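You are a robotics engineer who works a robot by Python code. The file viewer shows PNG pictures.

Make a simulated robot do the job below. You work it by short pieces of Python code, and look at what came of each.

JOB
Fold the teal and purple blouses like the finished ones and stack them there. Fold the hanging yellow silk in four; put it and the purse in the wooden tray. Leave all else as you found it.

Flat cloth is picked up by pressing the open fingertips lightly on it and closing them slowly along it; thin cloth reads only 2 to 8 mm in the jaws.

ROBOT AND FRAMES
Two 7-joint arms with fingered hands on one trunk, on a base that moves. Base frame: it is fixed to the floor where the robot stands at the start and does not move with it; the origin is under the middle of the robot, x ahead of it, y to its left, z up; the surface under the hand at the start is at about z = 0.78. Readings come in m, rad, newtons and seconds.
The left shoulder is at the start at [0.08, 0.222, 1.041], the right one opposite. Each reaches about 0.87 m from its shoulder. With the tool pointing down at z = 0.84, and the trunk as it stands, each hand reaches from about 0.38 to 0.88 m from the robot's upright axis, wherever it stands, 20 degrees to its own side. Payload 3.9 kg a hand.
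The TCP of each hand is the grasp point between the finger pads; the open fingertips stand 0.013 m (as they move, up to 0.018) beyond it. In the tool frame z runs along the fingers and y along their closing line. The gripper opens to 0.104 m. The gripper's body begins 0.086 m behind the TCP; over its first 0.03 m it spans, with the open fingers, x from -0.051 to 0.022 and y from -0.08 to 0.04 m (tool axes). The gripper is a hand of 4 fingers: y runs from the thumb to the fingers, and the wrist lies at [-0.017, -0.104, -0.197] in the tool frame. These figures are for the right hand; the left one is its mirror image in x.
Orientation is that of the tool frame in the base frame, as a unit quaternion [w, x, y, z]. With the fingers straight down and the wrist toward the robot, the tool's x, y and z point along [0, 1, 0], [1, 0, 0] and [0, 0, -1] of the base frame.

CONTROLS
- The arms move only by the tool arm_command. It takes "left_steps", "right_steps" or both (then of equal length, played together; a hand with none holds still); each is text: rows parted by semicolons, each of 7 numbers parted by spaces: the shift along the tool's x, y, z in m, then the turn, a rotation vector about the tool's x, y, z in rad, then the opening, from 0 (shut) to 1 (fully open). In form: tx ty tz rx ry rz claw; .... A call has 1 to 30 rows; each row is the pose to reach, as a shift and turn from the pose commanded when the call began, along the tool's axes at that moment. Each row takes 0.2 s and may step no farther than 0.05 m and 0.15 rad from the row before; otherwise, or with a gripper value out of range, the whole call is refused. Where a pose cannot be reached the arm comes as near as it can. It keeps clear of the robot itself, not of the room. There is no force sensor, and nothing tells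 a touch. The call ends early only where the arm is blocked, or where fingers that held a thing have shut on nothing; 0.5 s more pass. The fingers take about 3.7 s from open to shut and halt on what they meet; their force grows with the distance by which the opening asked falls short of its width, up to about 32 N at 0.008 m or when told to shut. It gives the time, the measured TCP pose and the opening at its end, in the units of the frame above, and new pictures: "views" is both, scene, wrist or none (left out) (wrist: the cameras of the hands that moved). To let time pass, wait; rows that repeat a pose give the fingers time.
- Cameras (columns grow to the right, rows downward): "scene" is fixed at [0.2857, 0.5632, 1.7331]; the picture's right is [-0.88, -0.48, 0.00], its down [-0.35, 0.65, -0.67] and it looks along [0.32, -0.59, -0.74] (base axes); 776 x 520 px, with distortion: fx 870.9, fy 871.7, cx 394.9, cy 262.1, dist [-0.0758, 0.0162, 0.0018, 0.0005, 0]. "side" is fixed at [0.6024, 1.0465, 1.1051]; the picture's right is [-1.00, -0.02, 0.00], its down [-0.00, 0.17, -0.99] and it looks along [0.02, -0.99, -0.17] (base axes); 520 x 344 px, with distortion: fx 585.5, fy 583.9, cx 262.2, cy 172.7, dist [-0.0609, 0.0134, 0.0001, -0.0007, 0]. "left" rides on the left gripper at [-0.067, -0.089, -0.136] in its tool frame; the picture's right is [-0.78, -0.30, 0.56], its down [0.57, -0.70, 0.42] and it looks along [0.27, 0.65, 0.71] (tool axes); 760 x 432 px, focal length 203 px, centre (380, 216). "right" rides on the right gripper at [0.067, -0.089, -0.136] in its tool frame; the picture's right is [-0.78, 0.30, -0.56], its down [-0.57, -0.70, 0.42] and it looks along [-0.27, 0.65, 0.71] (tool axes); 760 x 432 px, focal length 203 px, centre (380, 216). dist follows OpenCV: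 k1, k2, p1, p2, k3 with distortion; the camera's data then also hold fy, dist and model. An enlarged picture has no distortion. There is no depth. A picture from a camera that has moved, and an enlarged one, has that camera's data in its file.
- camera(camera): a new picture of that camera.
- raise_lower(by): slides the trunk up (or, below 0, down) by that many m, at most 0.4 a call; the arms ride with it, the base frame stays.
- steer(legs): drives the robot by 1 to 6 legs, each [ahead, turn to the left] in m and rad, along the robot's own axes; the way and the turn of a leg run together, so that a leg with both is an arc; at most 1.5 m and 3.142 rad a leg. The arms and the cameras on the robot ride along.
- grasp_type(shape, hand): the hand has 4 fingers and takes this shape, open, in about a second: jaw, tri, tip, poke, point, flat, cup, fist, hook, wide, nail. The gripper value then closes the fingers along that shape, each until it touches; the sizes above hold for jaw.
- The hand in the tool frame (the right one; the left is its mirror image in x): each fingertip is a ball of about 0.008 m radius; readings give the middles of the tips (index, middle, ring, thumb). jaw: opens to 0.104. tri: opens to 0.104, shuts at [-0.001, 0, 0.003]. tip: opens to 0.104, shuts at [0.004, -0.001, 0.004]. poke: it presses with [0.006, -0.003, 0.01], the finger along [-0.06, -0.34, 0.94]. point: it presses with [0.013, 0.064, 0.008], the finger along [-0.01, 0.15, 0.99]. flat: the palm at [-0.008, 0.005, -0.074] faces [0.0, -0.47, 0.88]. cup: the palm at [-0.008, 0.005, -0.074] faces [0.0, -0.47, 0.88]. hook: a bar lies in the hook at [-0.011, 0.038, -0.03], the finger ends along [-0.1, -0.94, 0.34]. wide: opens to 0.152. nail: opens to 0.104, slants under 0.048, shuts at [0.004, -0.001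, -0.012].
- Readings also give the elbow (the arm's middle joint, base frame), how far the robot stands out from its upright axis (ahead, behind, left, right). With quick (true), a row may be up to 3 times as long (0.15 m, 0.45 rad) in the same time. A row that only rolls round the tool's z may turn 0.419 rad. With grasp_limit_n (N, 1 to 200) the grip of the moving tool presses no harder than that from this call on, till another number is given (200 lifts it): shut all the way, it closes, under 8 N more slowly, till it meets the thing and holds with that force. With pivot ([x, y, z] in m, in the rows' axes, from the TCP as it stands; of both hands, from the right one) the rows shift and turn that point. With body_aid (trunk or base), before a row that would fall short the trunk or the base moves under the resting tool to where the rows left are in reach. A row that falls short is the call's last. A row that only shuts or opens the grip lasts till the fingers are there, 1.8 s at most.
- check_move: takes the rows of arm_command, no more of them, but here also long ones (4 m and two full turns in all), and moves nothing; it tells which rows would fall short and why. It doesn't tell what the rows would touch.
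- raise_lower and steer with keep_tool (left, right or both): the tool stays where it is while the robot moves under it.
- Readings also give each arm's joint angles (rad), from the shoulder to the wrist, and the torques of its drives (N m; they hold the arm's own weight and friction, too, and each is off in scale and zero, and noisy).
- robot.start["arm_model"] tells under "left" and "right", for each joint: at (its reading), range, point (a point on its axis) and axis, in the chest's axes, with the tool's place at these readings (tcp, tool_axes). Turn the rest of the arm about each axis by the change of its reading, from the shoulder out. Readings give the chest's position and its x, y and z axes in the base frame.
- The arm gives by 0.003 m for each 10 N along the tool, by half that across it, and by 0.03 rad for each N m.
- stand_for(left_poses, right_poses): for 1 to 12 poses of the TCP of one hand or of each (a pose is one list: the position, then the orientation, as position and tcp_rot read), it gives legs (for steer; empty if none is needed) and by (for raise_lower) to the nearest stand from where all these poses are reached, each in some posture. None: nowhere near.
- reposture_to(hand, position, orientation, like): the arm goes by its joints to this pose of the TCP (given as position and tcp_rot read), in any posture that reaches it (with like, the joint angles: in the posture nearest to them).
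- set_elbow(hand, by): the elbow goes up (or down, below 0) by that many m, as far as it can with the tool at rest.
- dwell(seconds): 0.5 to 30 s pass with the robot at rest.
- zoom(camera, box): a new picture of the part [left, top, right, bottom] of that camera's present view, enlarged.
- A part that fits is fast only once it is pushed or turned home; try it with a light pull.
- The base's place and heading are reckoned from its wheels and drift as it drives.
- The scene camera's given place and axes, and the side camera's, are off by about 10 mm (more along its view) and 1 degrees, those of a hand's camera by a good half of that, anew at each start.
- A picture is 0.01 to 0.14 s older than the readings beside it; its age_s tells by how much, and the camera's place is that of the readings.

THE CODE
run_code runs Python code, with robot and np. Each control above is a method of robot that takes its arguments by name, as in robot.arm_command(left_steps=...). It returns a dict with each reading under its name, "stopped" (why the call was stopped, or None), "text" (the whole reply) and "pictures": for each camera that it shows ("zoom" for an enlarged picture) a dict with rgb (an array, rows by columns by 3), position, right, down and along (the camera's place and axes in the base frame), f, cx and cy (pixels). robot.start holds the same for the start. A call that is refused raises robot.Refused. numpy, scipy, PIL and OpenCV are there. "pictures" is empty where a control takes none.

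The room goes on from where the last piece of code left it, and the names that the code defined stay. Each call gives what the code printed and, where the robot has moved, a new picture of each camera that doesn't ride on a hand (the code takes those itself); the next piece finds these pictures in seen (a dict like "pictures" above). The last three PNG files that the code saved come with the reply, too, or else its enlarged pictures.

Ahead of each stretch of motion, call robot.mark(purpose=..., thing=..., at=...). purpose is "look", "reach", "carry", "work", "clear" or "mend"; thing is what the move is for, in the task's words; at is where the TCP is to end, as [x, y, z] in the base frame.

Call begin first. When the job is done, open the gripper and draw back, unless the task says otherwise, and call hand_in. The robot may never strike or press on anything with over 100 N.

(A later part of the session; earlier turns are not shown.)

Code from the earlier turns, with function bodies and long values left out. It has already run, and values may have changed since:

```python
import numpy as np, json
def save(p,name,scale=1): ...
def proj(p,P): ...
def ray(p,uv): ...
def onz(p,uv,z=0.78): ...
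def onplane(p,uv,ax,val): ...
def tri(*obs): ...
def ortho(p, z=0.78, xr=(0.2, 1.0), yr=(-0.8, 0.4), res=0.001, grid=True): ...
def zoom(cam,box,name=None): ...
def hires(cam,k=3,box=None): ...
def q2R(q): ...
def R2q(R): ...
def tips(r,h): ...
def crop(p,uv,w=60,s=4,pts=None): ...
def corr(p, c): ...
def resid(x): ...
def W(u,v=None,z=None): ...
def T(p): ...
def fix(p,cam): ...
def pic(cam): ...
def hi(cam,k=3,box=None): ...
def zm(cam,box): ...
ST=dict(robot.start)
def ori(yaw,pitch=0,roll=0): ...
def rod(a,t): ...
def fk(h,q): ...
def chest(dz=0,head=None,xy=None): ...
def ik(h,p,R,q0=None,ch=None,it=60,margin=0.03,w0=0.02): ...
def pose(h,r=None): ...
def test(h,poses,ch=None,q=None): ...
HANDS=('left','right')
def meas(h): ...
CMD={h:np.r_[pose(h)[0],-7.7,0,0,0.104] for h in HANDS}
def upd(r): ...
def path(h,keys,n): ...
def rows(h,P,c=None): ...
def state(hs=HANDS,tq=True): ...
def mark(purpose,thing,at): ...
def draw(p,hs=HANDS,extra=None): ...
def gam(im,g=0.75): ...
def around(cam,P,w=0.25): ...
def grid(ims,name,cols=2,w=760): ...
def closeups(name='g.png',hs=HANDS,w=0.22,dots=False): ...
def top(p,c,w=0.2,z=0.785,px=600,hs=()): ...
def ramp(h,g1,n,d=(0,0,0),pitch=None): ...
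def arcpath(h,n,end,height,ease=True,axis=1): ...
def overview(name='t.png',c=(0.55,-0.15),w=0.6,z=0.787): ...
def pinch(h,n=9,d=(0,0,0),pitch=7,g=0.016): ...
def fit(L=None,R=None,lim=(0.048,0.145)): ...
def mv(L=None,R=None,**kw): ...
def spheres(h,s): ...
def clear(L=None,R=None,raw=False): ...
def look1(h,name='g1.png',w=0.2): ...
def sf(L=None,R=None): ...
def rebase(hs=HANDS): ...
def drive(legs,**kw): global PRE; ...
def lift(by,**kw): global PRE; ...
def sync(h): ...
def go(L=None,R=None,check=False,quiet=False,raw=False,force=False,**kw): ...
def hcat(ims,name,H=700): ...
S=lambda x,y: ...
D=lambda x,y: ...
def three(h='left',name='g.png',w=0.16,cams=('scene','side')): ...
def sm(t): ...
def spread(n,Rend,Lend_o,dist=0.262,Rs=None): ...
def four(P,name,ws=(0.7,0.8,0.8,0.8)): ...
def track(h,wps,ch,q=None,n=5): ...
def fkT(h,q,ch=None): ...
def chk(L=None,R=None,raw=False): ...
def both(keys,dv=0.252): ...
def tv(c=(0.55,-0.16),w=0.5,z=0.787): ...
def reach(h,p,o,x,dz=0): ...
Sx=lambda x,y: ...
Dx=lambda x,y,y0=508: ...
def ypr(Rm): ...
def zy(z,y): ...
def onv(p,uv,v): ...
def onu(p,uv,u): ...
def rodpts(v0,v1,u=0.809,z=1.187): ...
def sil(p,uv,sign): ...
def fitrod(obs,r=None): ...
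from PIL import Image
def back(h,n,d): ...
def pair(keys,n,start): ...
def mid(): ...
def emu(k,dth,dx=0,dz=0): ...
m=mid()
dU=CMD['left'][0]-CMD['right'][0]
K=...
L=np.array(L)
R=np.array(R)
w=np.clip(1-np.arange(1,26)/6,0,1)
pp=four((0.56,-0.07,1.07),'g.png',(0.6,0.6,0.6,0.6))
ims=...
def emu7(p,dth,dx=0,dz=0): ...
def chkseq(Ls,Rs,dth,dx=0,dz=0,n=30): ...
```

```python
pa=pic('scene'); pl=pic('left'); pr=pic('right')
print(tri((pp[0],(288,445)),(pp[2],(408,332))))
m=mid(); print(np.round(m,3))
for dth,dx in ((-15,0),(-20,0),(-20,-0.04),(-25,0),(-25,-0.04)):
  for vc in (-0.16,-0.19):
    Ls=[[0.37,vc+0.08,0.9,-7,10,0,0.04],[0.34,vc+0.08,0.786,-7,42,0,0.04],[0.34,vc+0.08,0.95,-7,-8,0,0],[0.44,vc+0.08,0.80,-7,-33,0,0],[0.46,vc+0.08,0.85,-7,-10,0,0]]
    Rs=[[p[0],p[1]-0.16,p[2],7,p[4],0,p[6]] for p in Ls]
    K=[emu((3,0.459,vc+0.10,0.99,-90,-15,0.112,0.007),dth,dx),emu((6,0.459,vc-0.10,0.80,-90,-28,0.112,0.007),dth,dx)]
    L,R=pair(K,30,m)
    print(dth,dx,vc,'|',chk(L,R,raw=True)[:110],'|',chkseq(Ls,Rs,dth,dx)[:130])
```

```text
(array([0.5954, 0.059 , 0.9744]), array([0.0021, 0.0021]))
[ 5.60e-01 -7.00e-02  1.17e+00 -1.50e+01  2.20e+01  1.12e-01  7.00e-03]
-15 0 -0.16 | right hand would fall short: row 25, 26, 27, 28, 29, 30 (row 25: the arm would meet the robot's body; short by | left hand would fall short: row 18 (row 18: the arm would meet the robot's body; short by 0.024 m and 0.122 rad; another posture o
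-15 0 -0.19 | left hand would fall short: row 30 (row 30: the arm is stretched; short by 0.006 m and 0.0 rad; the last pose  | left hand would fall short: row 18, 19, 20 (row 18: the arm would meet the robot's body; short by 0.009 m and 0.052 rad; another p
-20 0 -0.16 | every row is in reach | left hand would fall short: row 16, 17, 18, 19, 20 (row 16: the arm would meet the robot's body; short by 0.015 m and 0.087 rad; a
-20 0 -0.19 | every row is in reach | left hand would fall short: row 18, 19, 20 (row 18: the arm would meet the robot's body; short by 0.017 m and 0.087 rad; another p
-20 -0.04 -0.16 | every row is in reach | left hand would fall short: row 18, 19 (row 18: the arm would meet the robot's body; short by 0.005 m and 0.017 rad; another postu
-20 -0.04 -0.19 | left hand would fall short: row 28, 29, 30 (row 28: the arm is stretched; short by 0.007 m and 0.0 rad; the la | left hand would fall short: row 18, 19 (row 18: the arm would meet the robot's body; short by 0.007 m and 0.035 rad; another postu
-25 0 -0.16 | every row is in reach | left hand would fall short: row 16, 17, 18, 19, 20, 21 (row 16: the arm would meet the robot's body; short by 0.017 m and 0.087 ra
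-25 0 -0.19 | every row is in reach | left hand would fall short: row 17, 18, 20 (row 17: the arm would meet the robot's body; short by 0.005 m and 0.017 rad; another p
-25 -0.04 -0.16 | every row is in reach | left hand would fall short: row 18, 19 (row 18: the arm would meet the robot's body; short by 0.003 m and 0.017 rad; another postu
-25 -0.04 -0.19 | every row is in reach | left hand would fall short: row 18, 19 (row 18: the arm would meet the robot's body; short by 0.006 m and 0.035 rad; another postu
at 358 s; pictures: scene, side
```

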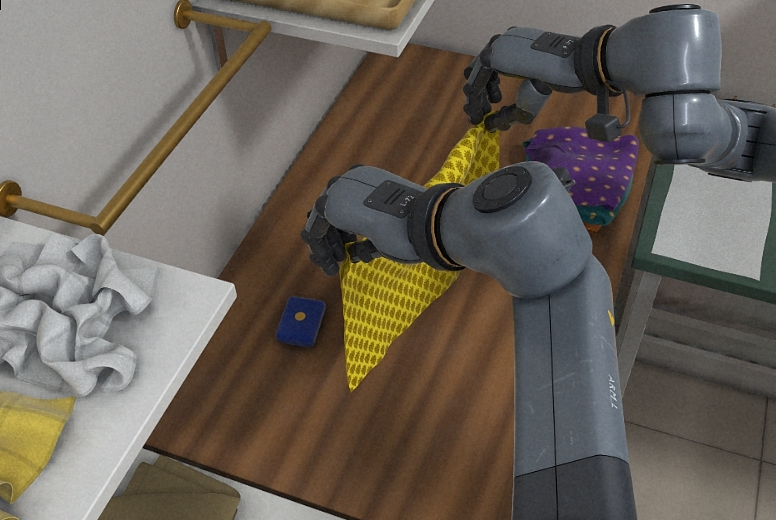

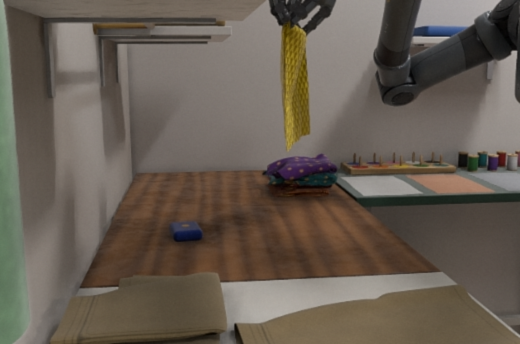

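```python
for p0,z0 in ((-15,1.0),(-22,1.0)):
    K=[(2.2,0.505,-0.072,1.09,-55,2,0.112,0.007),(4.4,0.459,-0.075,z0,-90,p0,0.112,0.007)]
    L,R=pair(K,22,m); print(p0,chk(L,R,raw=True)[:200])
    q={h:None for h in HANDS}
    for i in (7,14,21):
        for h,P in (('left',L),('right',R)):
            q[h],e,pts=ik(h,P[i][:3],ori(*P[i][3:6]),q[h],None)
            print(i,h[0],np.round(P[i][:5],2),'e %.3f'%e,q[h].round(2),'elb',pts[3].round(2),'wr',pts[5].round(2))
```

```text
-15 every row is in reach
7 l [ 6.000e-01  1.000e-02  1.120e+00 -4.231e+01  8.300e+00] e 0.000 [ 1.7   1.36 -1.48  2.11  1.41 -0.77  0.67] elb [0.31 0.4  1.3 ] wr [0.51 0.11 1.3 ]
7 r [  0.45  -0.15   1.11 -42.31   8.3 ] e 0.000 [ 1.64  1.08 -1.27  2.44  1.23 -1.98  2.21] elb [ 0.26 -0.42  1.29] wr [ 0.34 -0.08  1.29]
14 l [ 5.900e-01 -4.000e-02  1.050e+00 -7.102e+01 -5.820e+00] e 0.000 [ 1.67  1.04 -1.45  1.77  1.87 -0.93 -0.07] elb [0.37 0.33 1.29] wr [0.58 0.05 1.26]
14 r [  0.38  -0.11   1.05 -71.02  -5.82] e 0.000 [ 1.68  0.92 -1.31  2.41  1.69 -1.96  2.93] elb [ 0.29 -0.38  1.29] wr [ 0.33 -0.04  1.25]
21 l [ 5.7e-01 -8.0e-02  1.0e+00 -9.0e+01 -1.5e+01] e 0.000 [ 1.65  0.79 -1.47  1.59  1.92 -1.08 -0.37] elb [0.39 0.27 1.27] wr [ 0.59 -0.02  1.22]
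21 r [ 3.5e-01 -8.0e-02  1.0e+00 -9.0e+01 -1.5e+01] e 0.000 [ 2.64  0.58 -2.09  2.35  2.33 -0.99  2.97] elb [ 0.2  -0.22  1.47] wr [ 0.33 -0.03  1.21]
-22 every row is in reach
7 l [ 6.000e-01  1.000e-02  1.120e+00 -4.231e+01  8.800e+00] e 0.000 [ 1.69  1.37 -1.48  2.11  1.4  -0.76  0.68] elb [0.31 0.4  1.3 ] wr [0.51 0.11 1.3 ]
7 r [  0.45  -0.15   1.11 -42.31   8.8 ] e 0.000 [ 1.65  1.08 -1.28  2.45  1.23 -1.98  2.22] elb [ 0.26 -0.42  1.29] wr [ 0.34 -0.08  1.29]
14 l [ 5.900e-01 -4.000e-02  1.050e+00 -7.102e+01 -8.430e+00] e 0.000 [ 1.69  1.01 -1.46  1.74  1.87 -0.98 -0.07] elb [0.37 0.32 1.29] wr [0.58 0.04 1.26]
14 r [  0.38  -0.11   1.05 -71.02  -8.43] e 0.000 [ 1.61  0.93 -1.24  2.42  1.68 -1.98  2.91] elb [ 0.29 -0.39  1.27] wr [ 0.34 -0.04  1.26]
21 l [ 5.7e-01 -8.0e-02  1.0e+00 -9.0e+01 -2.2e+01] e 0.000 [ 1.7   0.71 -1.5   1.52  1.9  -1.18 -0.34] elb [0.4  0.24 1.27] wr [ 0.59 -0.05  1.23]
21 r [ 3.5e-01 -8.0e-02  1.0e+00 -9.0e+01 -2.2e+01] e 0.000 [ 2.6   0.7  -2.11  2.41  2.26 -0.92  2.97] elb [ 0.2  -0.26  1.47] wr [ 0.33 -0.05  1.22]
at 358 s; pictures: scene, side
```

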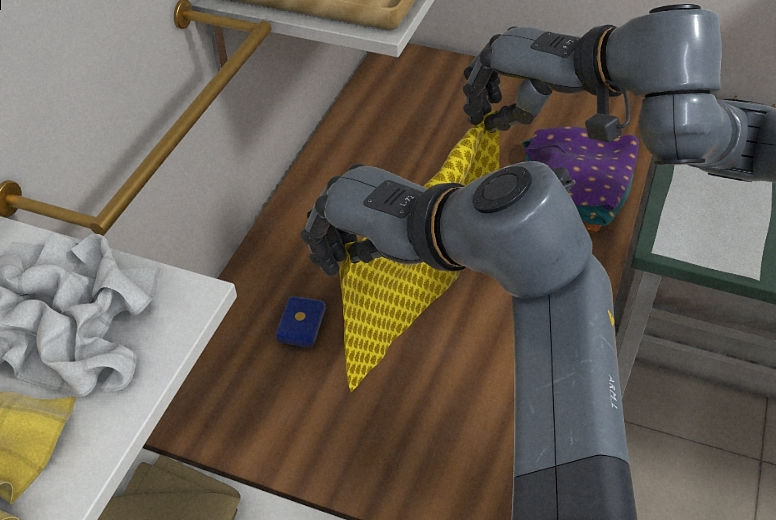

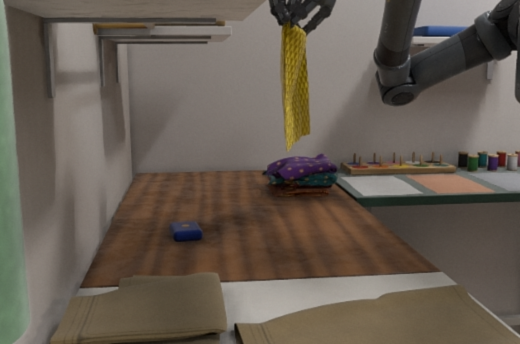

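```python
K=[(2.6,0.495,-0.073,1.045,-58,-3,0.1125,0.007)]
L,R=pair(K,13,m); print(chk(L,R,raw=True)[:200])
mark('carry','yellow silk',R[-1][:3])
go(L,R,raw=True)
r=drive([[0,np.radians(-24)]],keep_tool='both')
print(r['text'][:300])
pp=four((0.49,-0.07,0.95),'g.png',(0.6,0.6,0.6,0.6))
for h in HANDS:
    t=T(tips(ST,h)); p,Rr=pose(h); print(h,((t-p)@Rr).round(4))
```

```text
every row is in reach
l pos [ 0.5899 -0.0128  1.0486] ypr [-57.82609248  -3.11283374   0.1541447 ] gap 0.0025 err [-0.5  0.6  0.1] [ 0.2 -0.1  0.2] tipz [1.0436 1.0447 1.0479 1.0479]
   q [ 1.63  1.16 -1.48  1.93  1.65 -0.84  0.26] tq [19.15, 5.24, 5.2, -2.36, -1.21, 0.95, -0.1] elb [0.35 0.36 1.28]
r pos [ 0.3986 -0.1338  1.0414] ypr [-5.79297916e+01 -3.04527151e+00  4.58409327e-03] gap 0.0032 err [-1.  -1.2 -0.1] [ 0.1 -0.   0. ] tipz [1.0378 1.0373 1.0425 1.0396]
   q [ 1.68  1.02 -1.4   2.47  1.48 -1.89  2.64] tq [12.46, 2.37, 5.33, -1.04, -1.49, -0.45, 0.01] elb [ 0.27 -0.41  1.29]
None [-0.0043, 0.0048, -0.42] [-0.0034, 0.0001, 1.1885]
l pos [ 0.5904 -0.0168  1.0485] ypr [-5.83988749e+01 -2.93858718e+00 -4.64544615e-02] gap 0.0025 err [-0.  -3.4  0. ] [-0.4  0.1 -0. ] tipz [1.0436 1.0446 1.0477 1.0478]
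   q [ 1.51  1.89 -1.49  2.27  1.66 -0.81  0.27] tq [10.64, 3.45, 4.73, -2.39, -1.0, 0.95, -0.11] elb [0.35 0.36 1.29]
r pos [ 0.3983 -0.136   1.0408] ypr [-58.28527075  -3.0149111   -0.25938721] gap 0.0032 err [-1.3 -3.4 -0.7] [-0.3 -0.  -0.3] tipz [1.0372 1.0367 1.0421 1.039 ]
   q [ 1.79  0.5  -1.4   2.13  1.37 -1.81  2.42] tq [12.92, 5.93, 6.07, -0.77, -1.72, -0.28, 0.09] elb [ 0.19 -0.38  1.29]
time_s: 365.3
left_position: [0.5873, 0.0625, 1.0485]
left_tcp_rot: [-0.024, 0.941, 0.336, -0.009]
left_finger_gap: 0.0025
left_shape: jaw
left_fingertips: [[-0.0072, 0.0084, 0.0045], [0.0108, 0.0075, 0.0035], [0.0304, 0.0008, 0.0007], [-0.0002, -0.0024, 0.0008]]
left_joint angles: [1.51, 1.892, -1.
left [[-0.0072  0.0084  0.0045]
 [ 0.0108  0.0075  0.0035]
 [ 0.0304  0.0008  0.0007]
 [-0.0002 -0.0024  0.0008]]
right [[ 0.0071  0.0076  0.0032]
 [-0.011   0.0097  0.0036]
 [-0.0298  0.0103 -0.0017]
 [ 0.0001 -0.0075  0.0022]]
at 366 s; pictures: scene, side, g.png
```

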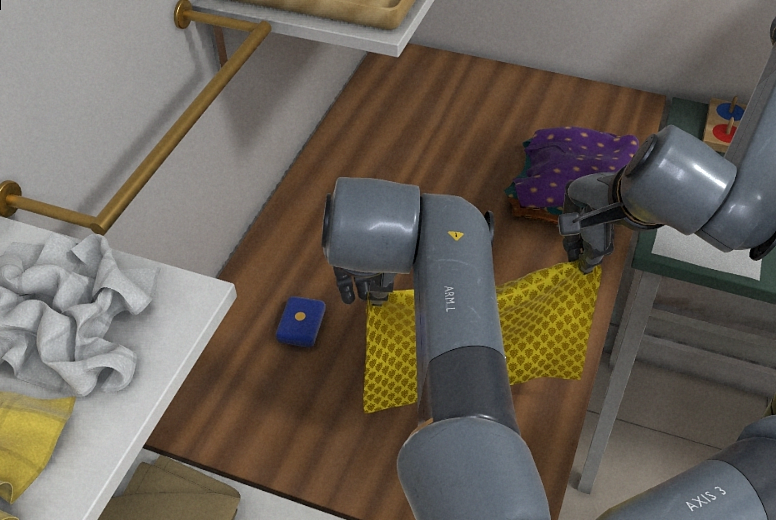

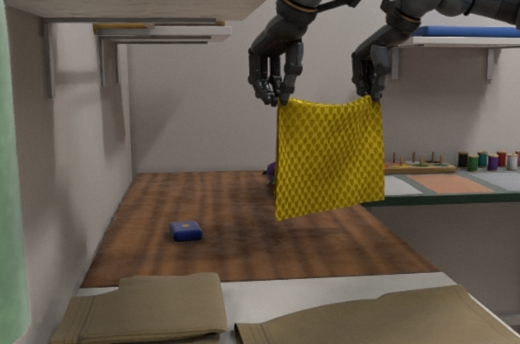

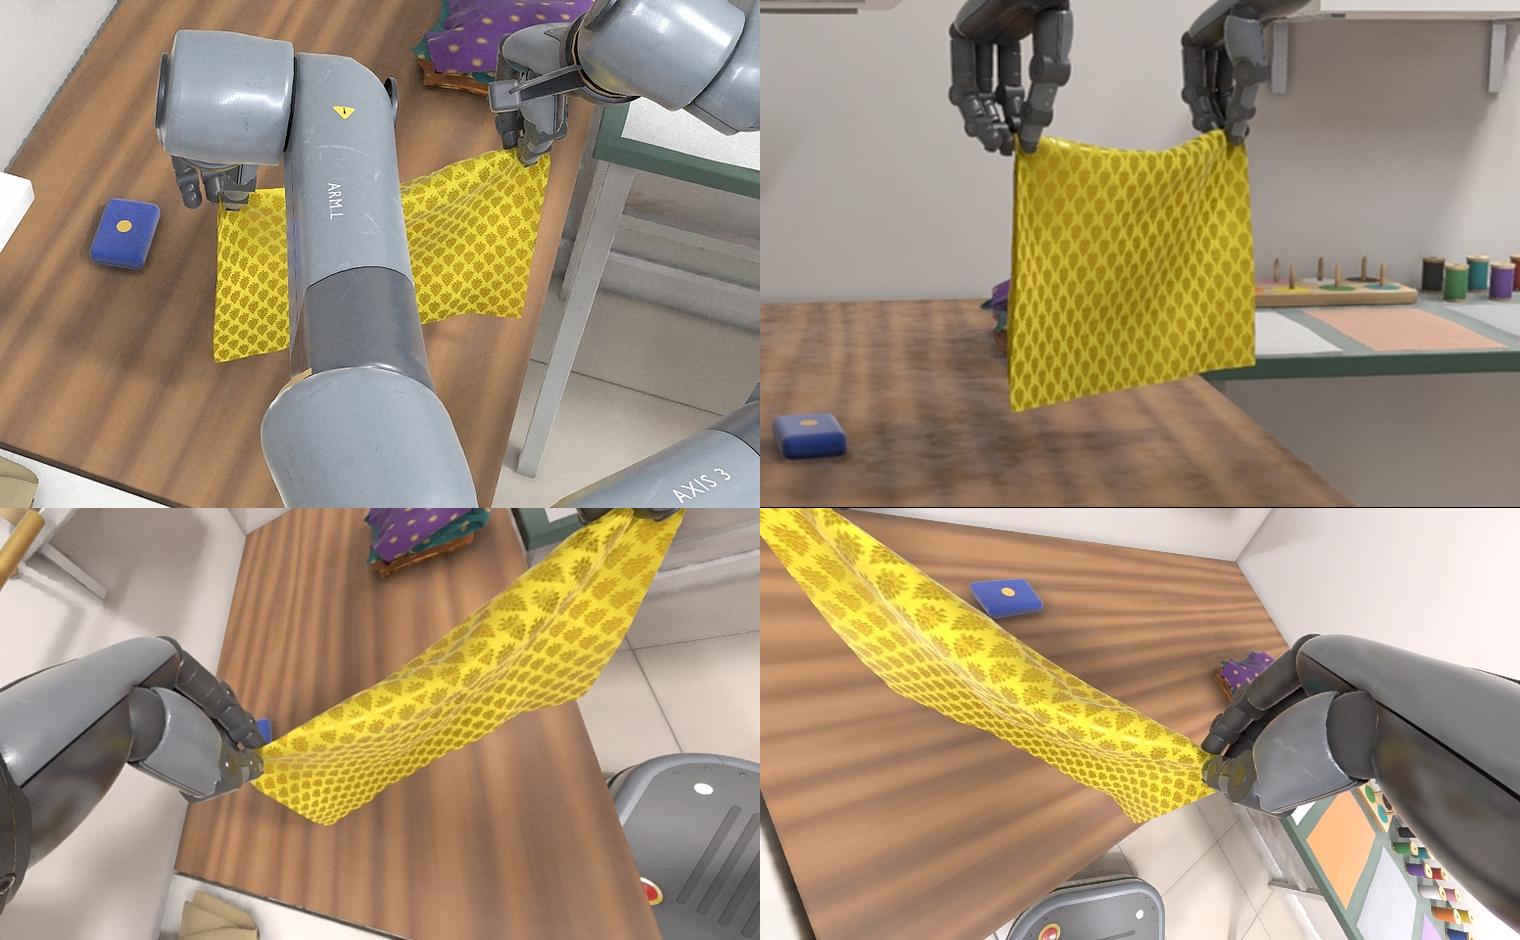

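```python
for h in HANDS:
    CMD[h][1]-=0.0035; CMD[h][3]-=0.35
print([onz(pp[3],uv,0.782).round(4) for uv in ((380,314),(205,430))],[onz(pp[2],uv,0.782).round(4) for uv in ((578,192),(667,430),(535,75))])
print('BL',tri((pp[0],(214,362)),(pp[2],(330,317))),'BR',tri((pp[0],(519,317)),(pp[3],(379,316))),tri((pp[2],(583,186)),(pp[3],(379,316))))
m=mid(); print(np.round(m,4))
K=[(1.8,0.459,-0.078,0.985,-90,-12,0.1135,0.006),(3.0,0.459,-0.135,0.925,-90,-20,0.1135,0.006),(4.4,0.459,-0.225,0.845,-90,-28,0.1135,0.006),(5.6,0.459,-0.275,0.803,-90,-30,0.1135,0.006)]
L,R=pair(K,28,m); print(chk(L,R,raw=True)[:300])
q={h:None for h in HANDS}
for i in (8,14,21,27):
    for h,P in (('left',L),('right',R)):
        q[h],e,pts=ik(h,P[i][:3],ori(*P[i][3:6]),q[h],None)
        print(i,h[0],np.round(P[i][:5],2),'e %.3f'%e,q[h].round(2),'elb',pts[3].round(2),'wr',pts[5].round(2))
for h,P in (('left',L),('right',R)):
    S,rr=spheres(h,np.array(P[-1])); print(h,'lowest',(S[:,2]-rr).min().round(4),'min v',(S[:,1]-rr).min().round(3))
```

```text
[array([ 0.3606, -0.1503,  0.782 ]), array([0.3653, 0.0395, 0.782 ])] [array([ 0.3539, -0.1504,  0.782 ]), array([0.3527, 0.0614, 0.782 ]), array([ 0.3542, -0.3242,  0.782 ])]
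BL (array([0.6054, 0.0067, 0.8495]), array([0.0037, 0.0037])) BR (array([ 0.3755, -0.1255,  0.8522]), array([0.0069, 0.0069])) (array([ 0.3666, -0.1336,  0.8341]), array([0.0003, 0.0003]))
[ 4.950e-01 -7.650e-02  1.045e+00 -5.800e+01 -3.000e+00  1.125e-01
  7.000e-03]
every row is in reach
8 l [ 5.7e-01 -8.0e-02  9.9e-01 -9.0e+01 -1.2e+01] e 0.000 [ 1.5   1.53 -1.52  2.05  1.87 -0.93 -0.27] elb [0.43 0.29 1.28] wr [ 0.59 -0.02  1.2 ]
8 r [ 3.5e-01 -8.0e-02  9.8e-01 -9.0e+01 -1.2e+01] e 0.000 [ 2.3   0.3  -1.7   2.05  2.01 -1.32  2.97] elb [ 0.19 -0.27  1.39] wr [ 0.33 -0.02  1.2 ]
14 l [  0.57  -0.14   0.93 -90.   -20.  ] e 0.000 [ 1.48  1.22 -1.59  1.87  1.71 -0.96 -0.12] elb [0.47 0.21 1.25] wr [ 0.59 -0.1   1.15]
14 r [  0.35  -0.14   0.92 -90.   -20.  ] e 0.000 [ 2.14  0.46 -1.88  2.18  1.77 -1.11  2.96] elb [ 0.18 -0.34  1.37] wr [ 0.33 -0.1   1.14]
21 l [  0.57  -0.22   0.85 -90.   -28.  ] e 0.000 [ 1.44  0.75 -1.64  1.42  1.67 -1.02 -0.08] elb [0.47 0.08 1.2 ] wr [ 0.59 -0.22  1.07]
21 r [  0.35  -0.22   0.84 -90.   -28.  ] e 0.000 [ 1.91  0.65 -2.12  2.18  1.47 -0.89  2.83] elb [ 0.16 -0.41  1.31] wr [ 0.33 -0.23  1.06]
27 l [  0.57  -0.28   0.81 -90.   -30.  ] e 0.000 [ 1.4   0.45 -1.64  1.04  1.69 -1.05 -0.18] elb [0.45 0.01 1.16] wr [ 0.59 -0.28  1.03]
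27 r [  0.35  -0.28   0.8  -90.   -30.  ] e 0.000 [ 1.82  0.7  -2.23  2.09  1.39 -0.78  2.74] elb [ 0.15 -0.43  1.29] wr [ 0.33 -0.28  1.02]
left lowest 0.7895 min v -0.355
right lowest 0.7835 min v -0.355
at 366 s; pictures: scene, side
```

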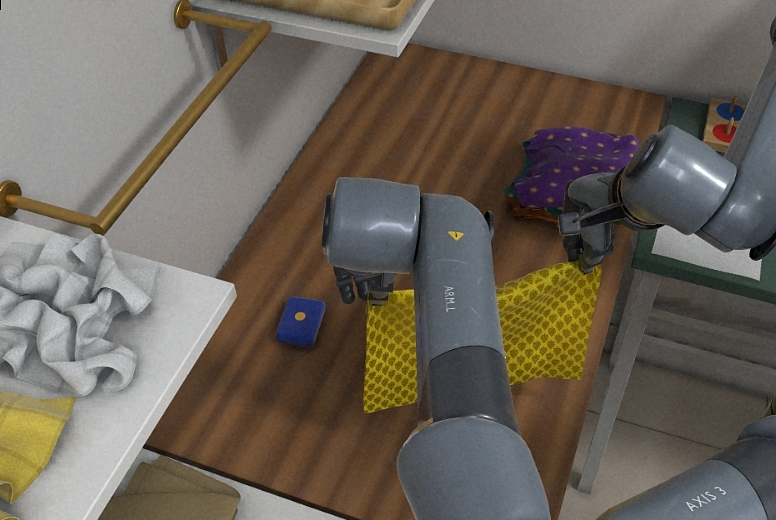

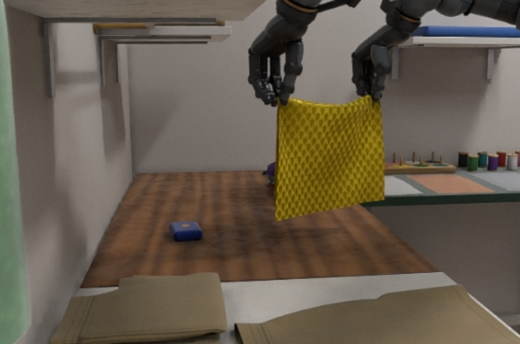

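```python
uc=0.464
K=[(1.8,uc,-0.075,0.988,-90,-12,0.1135,0.006),(3.0,uc,-0.135,0.925,-90,-20,0.1135,0.006),(4.4,uc,-0.225,0.845,-90,-28,0.1135,0.006),(5.6,uc,-0.278,0.805,-90,-30,0.1135,0.006)]
L,R=pair(K,28,m)
mark('work','yellow silk',R[-1][:3])
go(L,R,raw=True)
pp=four((0.46,-0.18,0.79),'g.png',(0.55,0.5,0.6,0.6))
```

```text
l pos [ 0.577  -0.2778  0.8086] ypr [-90.02419613 -29.84558646   0.14681749] gap 0.0025 err [-0.5  0.2  0.6] [-0.   0.2  0.1] tipz [0.8005 0.8019 0.807  0.8091]
   q [ 1.39  0.44 -1.61  1.    1.68 -1.07 -0.2 ] tq [24.78, 5.97, 3.14, -1.52, -0.94, 0.39, -0.1] elb [0.44 0.01 1.16]
r pos [ 0.3487 -0.2784  0.8022] ypr [-90.13788338 -29.59733583   0.10077995] gap 0.0032 err [-1.8 -0.4  0.2] [-0.1  0.4  0.1] tipz [0.7957 0.7943 0.7985 0.804 ]
   q [ 1.74  0.75 -2.14  2.09  1.35 -0.88  2.71] tq [14.6, 3.6, 4.26, -0.15, -0.99, 0.08, 0.05] elb [ 0.14 -0.45  1.27]
at 372 s; pictures: scene, side, g.png
```

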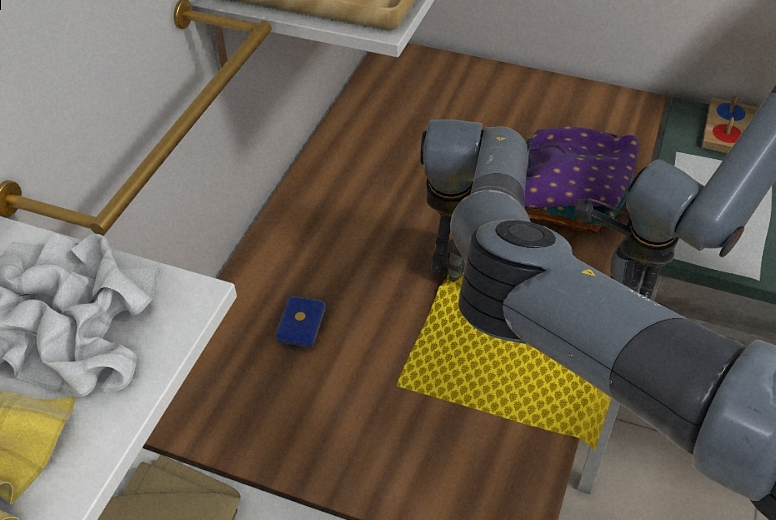

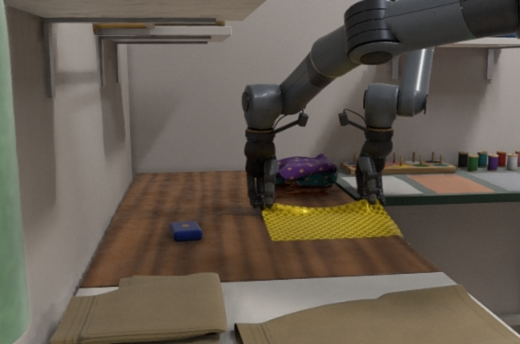

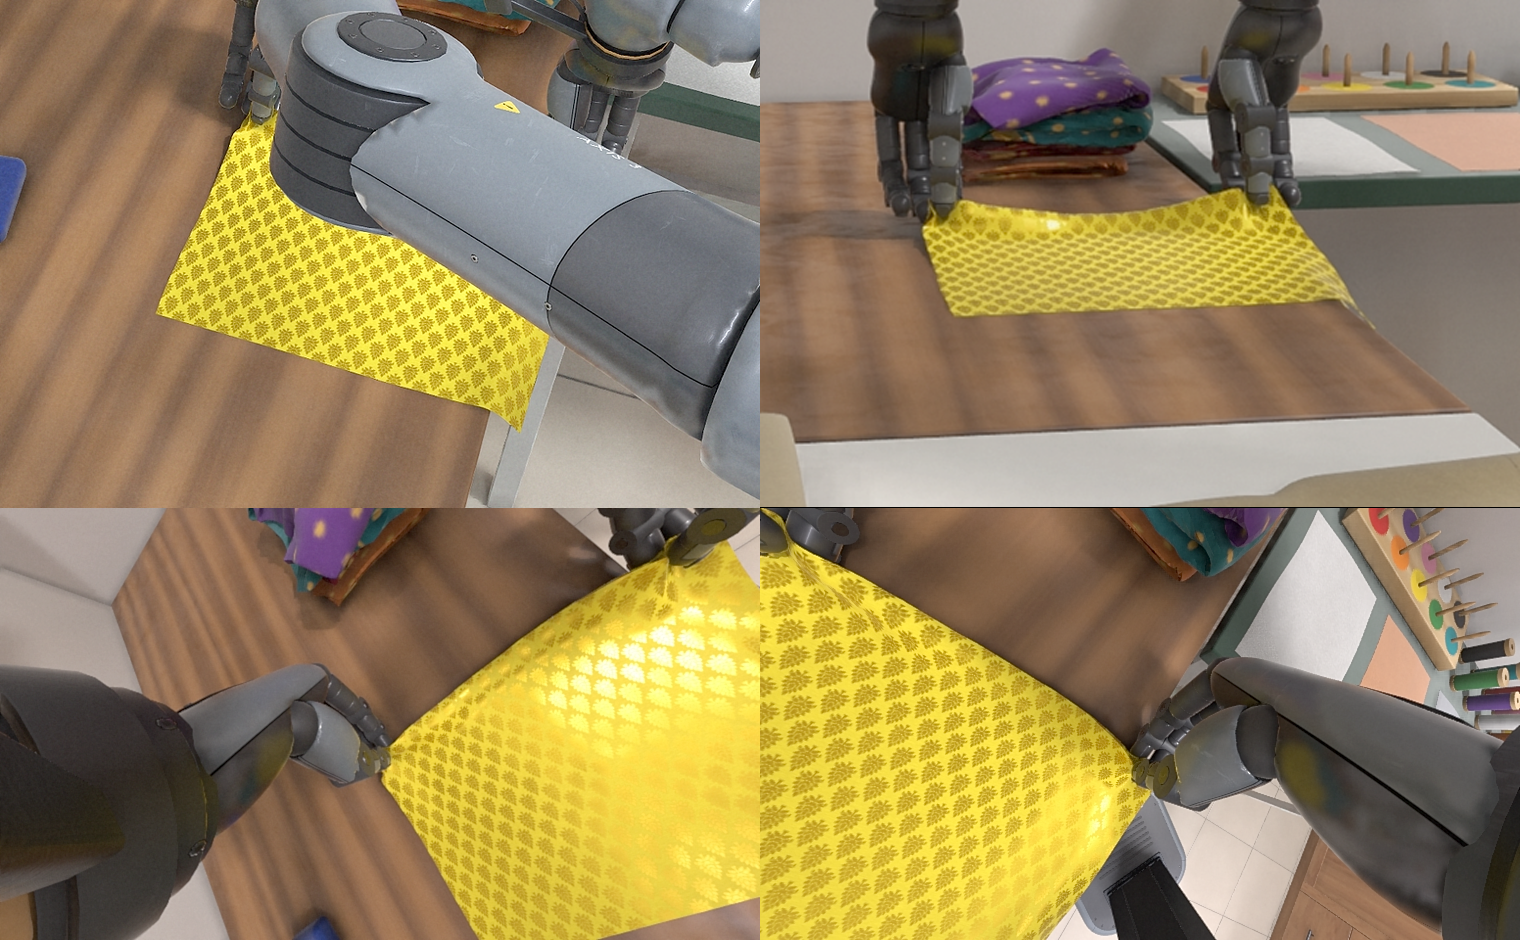

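```python
Lk=[(1.0,0.5775,-0.288,0.812,-90,-22,0,0.024),(1.8,0.572,-0.29,0.85,-86,-12,0,0.034),(4.6,0.41,-0.115,0.88,-15,10,0,0.048)]
Rk=[(1.0,0.3505,-0.288,0.806,-90,-22,0,0.024),(1.8,0.35,-0.29,0.845,-84,-12,0,0.034),(4.6,0.355,-0.275,0.88,-5,10,0,0.048)]
print(chk(Lk,Rk)[:300]); print(clear(Lk,Rk))
```

```text
every row is in reach
hand-hand clearance mm [49, 49, 49, 49, 49, 49, 48, 48, 47, 45, 41, 34, 27, 19, 12, 6, 2, 0, 1, 5, 10, 14, 15]
None
at 372 s; pictures: scene, side
```

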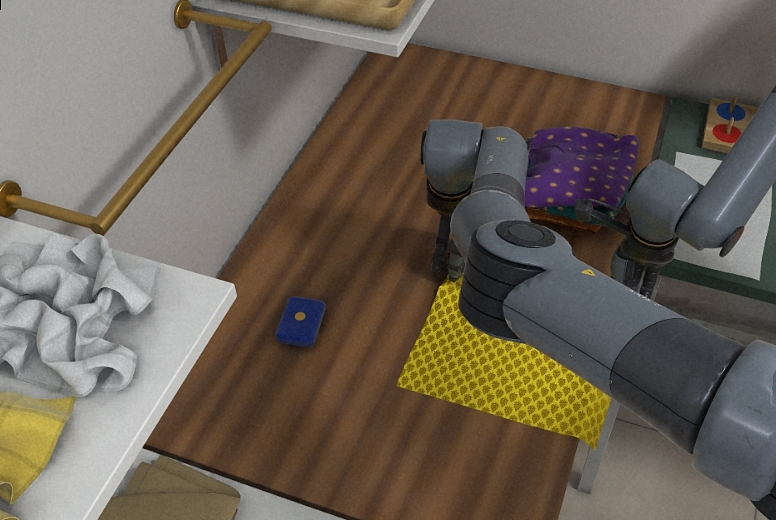

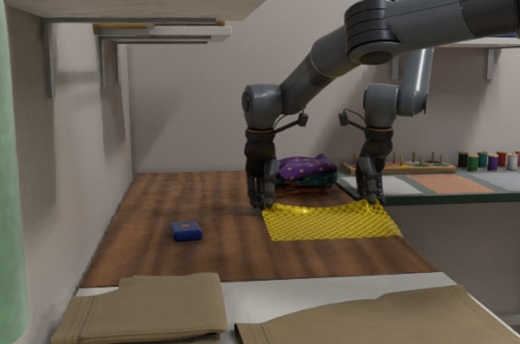

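```python
Lk=[(1.0,0.5775,-0.288,0.812,-90,-22,0,0.024),(1.8,0.574,-0.287,0.85,-86,-12,0,0.034),(3.2,0.525,-0.19,0.87,-52,0,0,0.042),(4.6,0.43,-0.135,0.875,-18,12,0,0.048)]
Rk=[(1.0,0.3505,-0.288,0.806,-90,-22,0,0.024),(1.8,0.35,-0.292,0.845,-84,-12,0,0.034),(3.2,0.362,-0.303,0.87,-42,0,0,0.042),(4.6,0.385,-0.308,0.87,0,12,0,0.048)]
print(chk(Lk,Rk)[:300]); clear(Lk,Rk)
mark('clear','yellow silk',Rk[-1][1:4])
go(Lk,Rk)
pp=four((0.44,-0.18,0.79),'g.png',(0.55,0.5,0.6,0.6))
```

```text
every row is in reach
hand-hand clearance mm [49, 49, 49, 49, 49, 49, 49, 49, 49, 48, 45, 42, 39, 38, 39, 39, 38, 35, 33, 33, 35, 38, 40]
l pos [ 0.4296 -0.134   0.8753] ypr [-18.04903838  11.88980866   0.09910242] gap 0.0462 err [-0.4  1.   0.3] [-0.  -0.1  0.1] tipz [0.8773 0.8776 0.8811 0.8661]
   q [ 0.9   1.08 -1.62  2.44  0.04 -1.64  2.  ] tq [12.42, 4.17, 2.76, 2.89, -1.64, -0.27, -0.16] elb [0.45 0.23 1.11]
r pos [ 0.3832 -0.3085  0.8694] ypr [-0.14595871 11.86240938 -0.29588276] gap 0.0469 err [-1.8 -0.5 -0.6] [-0.1 -0.1 -0.3] tipz [0.8719 0.8723 0.8761 0.8598]
   q [ 1.57  1.14 -2.2   2.19 -0.16 -0.64  2.  ] tq [12.87, 3.14, 4.88, 1.26, -0.59, -0.26, 0.12] elb [ 0.04 -0.51  1.25]
at 377 s; pictures: scene, side, g.png
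```

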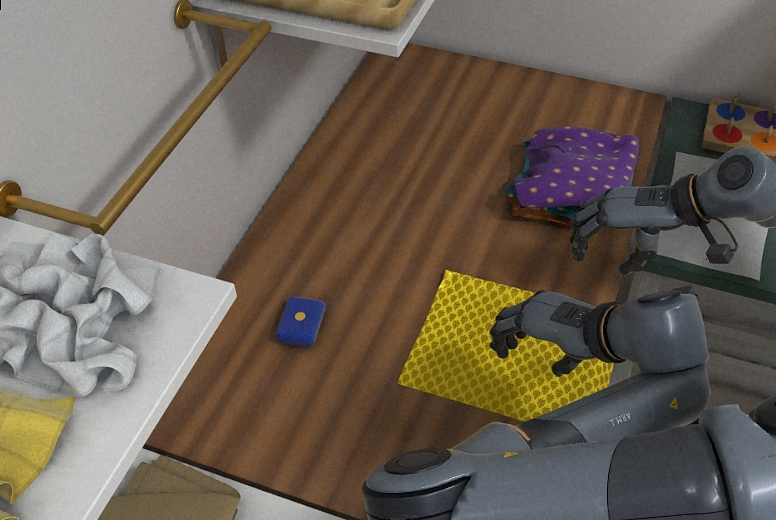

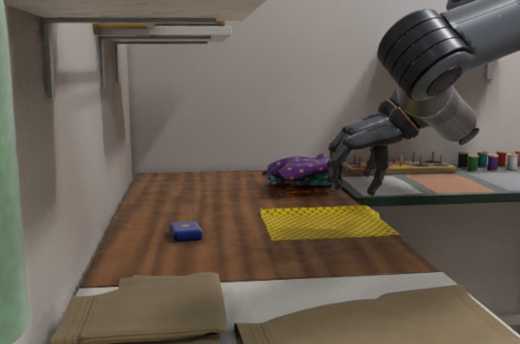

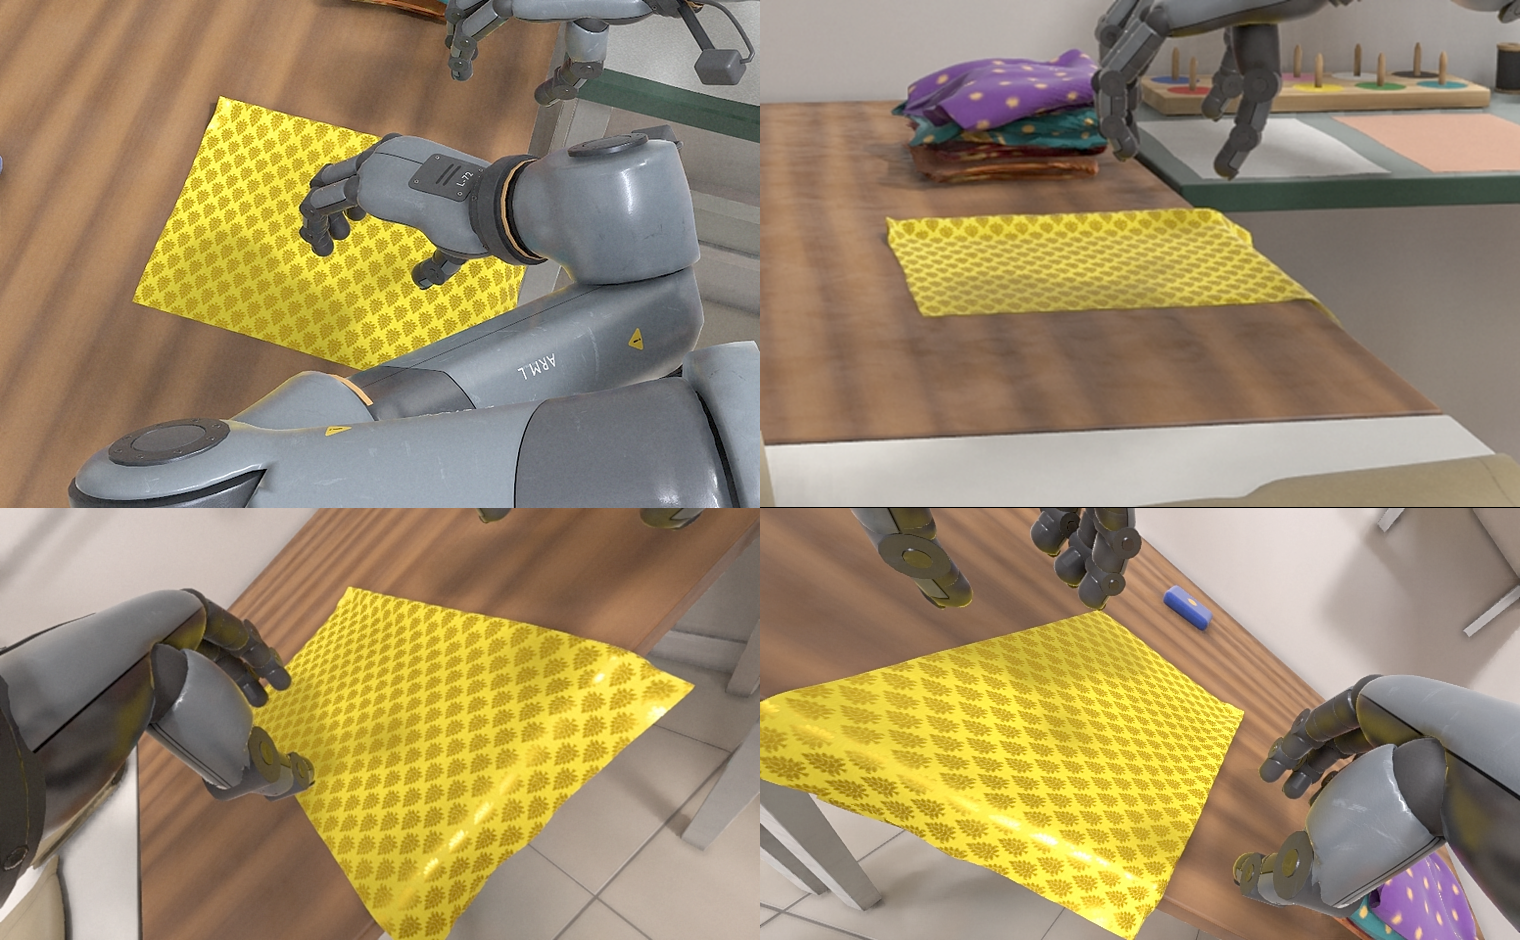

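```python
print('far R',tri((pp[2],(349,79)),(pp[3],(484,205))),onz(pp[0],(220,97),0.795).round(4),onz(pp[2],(349,79),0.795).round(4),onz(pp[3],(484,205),0.795).round(4))
print('far L',onz(pp[0],(132,300),0.785).round(4),onz(pp[3],(339,103),0.785).round(4))
print('near R',tri((pp[2],(694,178)),(pp[3],(373,430))))
pl=hi('left',2); pr=hi('right',2)
a=top(pl,(0.44,-0.18),0.36,0.784,720); b=top(pr,(0.44,-0.18),0.36,0.784,720)
Image.fromarray(np.hstack([a,b])).save('g1.png')
sd=around('side',(0.35,-0.18,0.78),0.2)
grid([gam(pic('left')['rgb']),gam(pic('right')['rgb']),gam(sd['rgb']),gam(around('left',(0.34,-0.1,0.78),0.15)['rgb'])],'g.png')
```

```text
far R (array([ 0.585 , -0.2821,  0.8025]), array([0.0037, 0.0037])) [ 0.5997 -0.2843  0.795 ] [ 0.6037 -0.2899  0.795 ] [ 0.5908 -0.2824  0.795 ]
far L [ 0.6005 -0.0877  0.785 ] [ 0.5893 -0.0837  0.785 ]
near R (array([ 0.3269, -0.2842,  0.7909]), array([0.0018, 0.0018]))
at 377 s; pictures: g1.png, g.png
```

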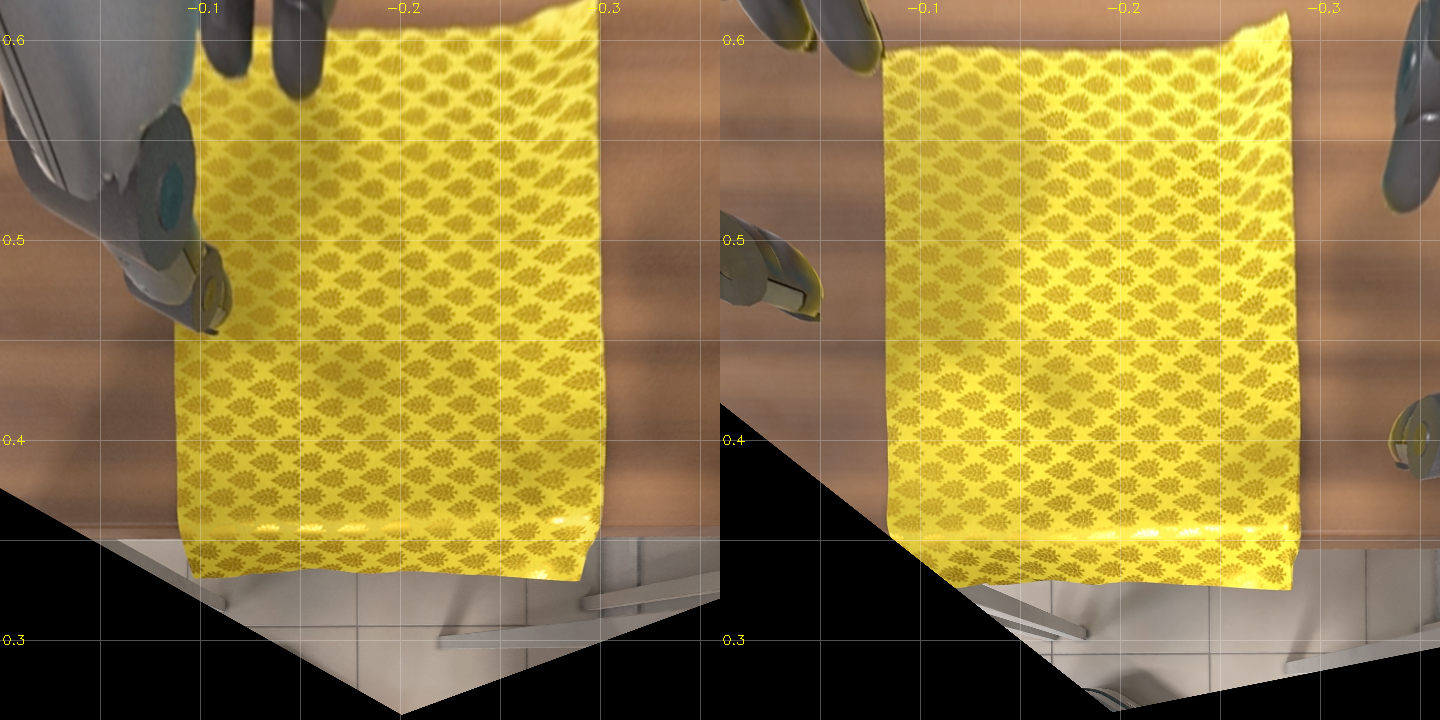

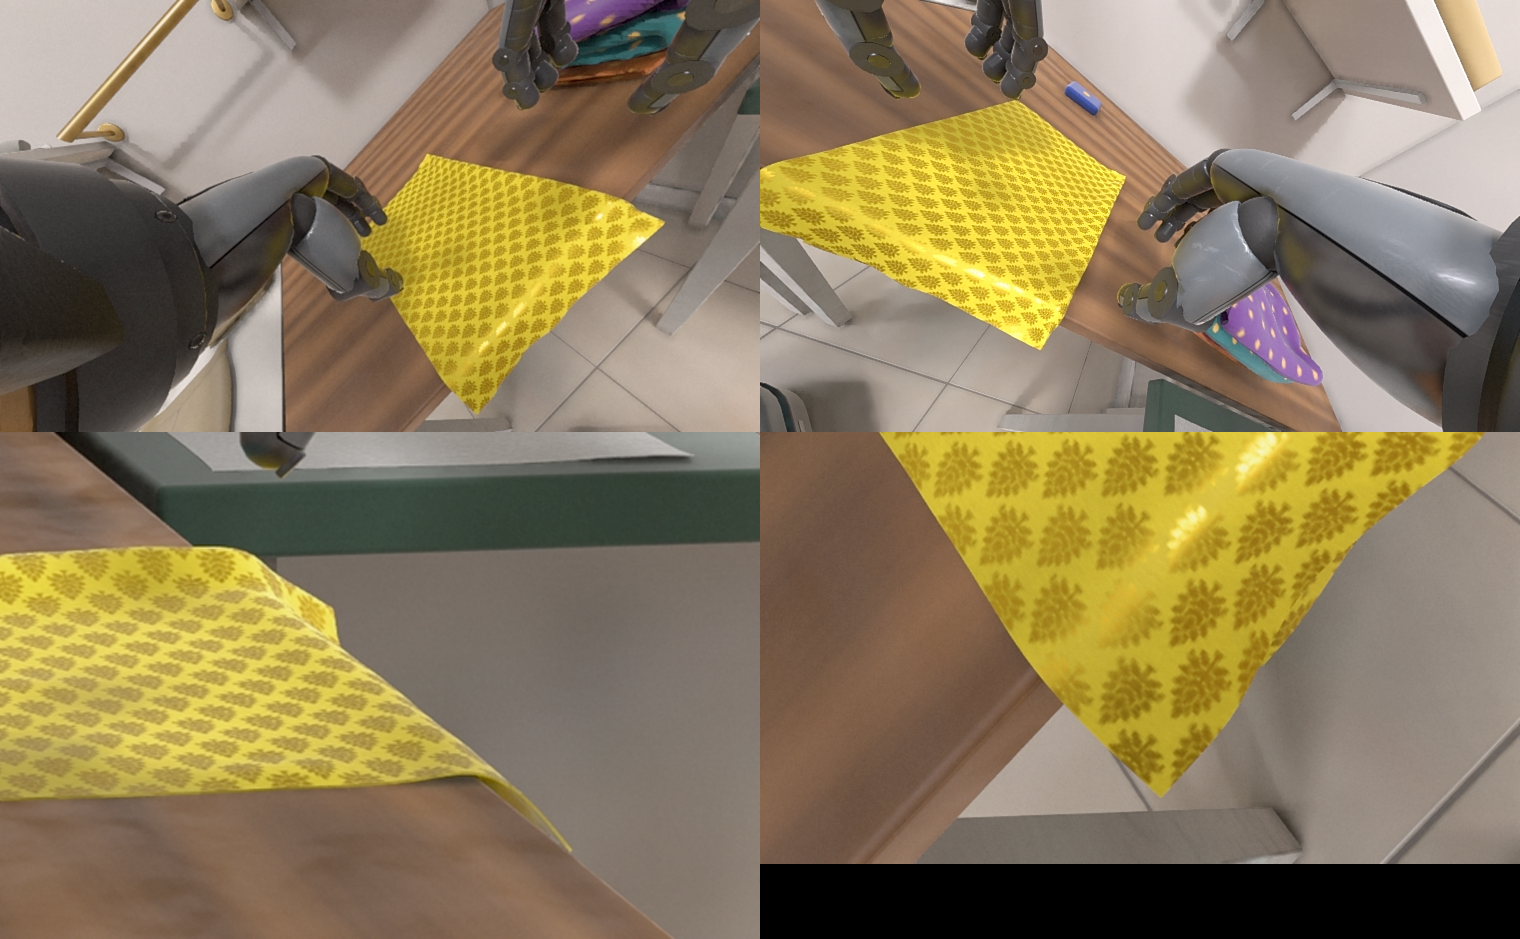

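```python
def hd(): 
    a=ST['robot x, y, heading'][2]; return T([np.cos(a),np.sin(a),0])-T([0,0,0])
print(hd())
def chkseq2(Ls,Rs,d,dz=0,n=30):
    out=[]
    for h,S in (('left',Ls),('right',Rs)):
        S=np.array(S,float); S[:,:3]-=hd()*d; S[:,2]-=dz
        P=np.array([CMD[h]]+list(S)); t=np.linspace(0,len(S),n+1)[1:]
        out.append(np.stack([np.interp(t,np.arange(len(P)),P[:,i]) for i in range(7)],1))
    return chk(out[0],out[1],raw=True)
for d in (0,-0.05,-0.08,-0.11):
  for p in (42,50):
    Ls=[[0.342,-0.13,0.78,-7,p,-8.5,0.06],[0.345,-0.13,0.795,-7,38,-8.5,0.0],[0.34,-0.13,0.95,-7,-5,-8.5,0],[0.34,-0.13,0.89,-7,-10,-8.5,0],[0.44,-0.13,0.80,-7,-33,-8.5,0],[0.46,-0.13,0.85,-7,-10,-8.5,0]]
    Rs=[[k[0],-0.27,k[2],7,k[4],8.5,k[6]] for k in Ls]
    print(d,p,chkseq2(Ls,Rs,d)[:200])
```

```text
[ 0.85022153 -0.52642506  0.        ]
0 42 left hand would fall short: row 15 (row 15: the arm would meet the robot's body; short by 0.008 m and 0.035 rad; another posture of the arm reaches the last pose; with body_aid the robot looks for a p
0 50 left hand would fall short: row 15 (row 15: the arm would meet the robot's body; short by 0.008 m and 0.035 rad; another posture of the arm reaches the last pose; with body_aid the robot looks for a p
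-0.05 42 every row is in reach
-0.05 50 every row is in reach
-0.08 42 every row is in reach
-0.08 50 every row is in reach
-0.11 42 right hand would fall short: row 25 (row 25: joint 3 at its end (1 is at the shoulder); short by 0.006 m and 0.017 rad; another posture of the arm reaches the last pose; with body_aid the robot looks 
-0.11 50 right hand would fall short: row 5, 6, 7, 25 (row 5: joint 7 at its end (1 is at the shoulder); short by 0.008 m and 0.052 rad; another posture of the arm reaches the last pose; with body_aid the robo
at 377 s; pictures: scene, side
```

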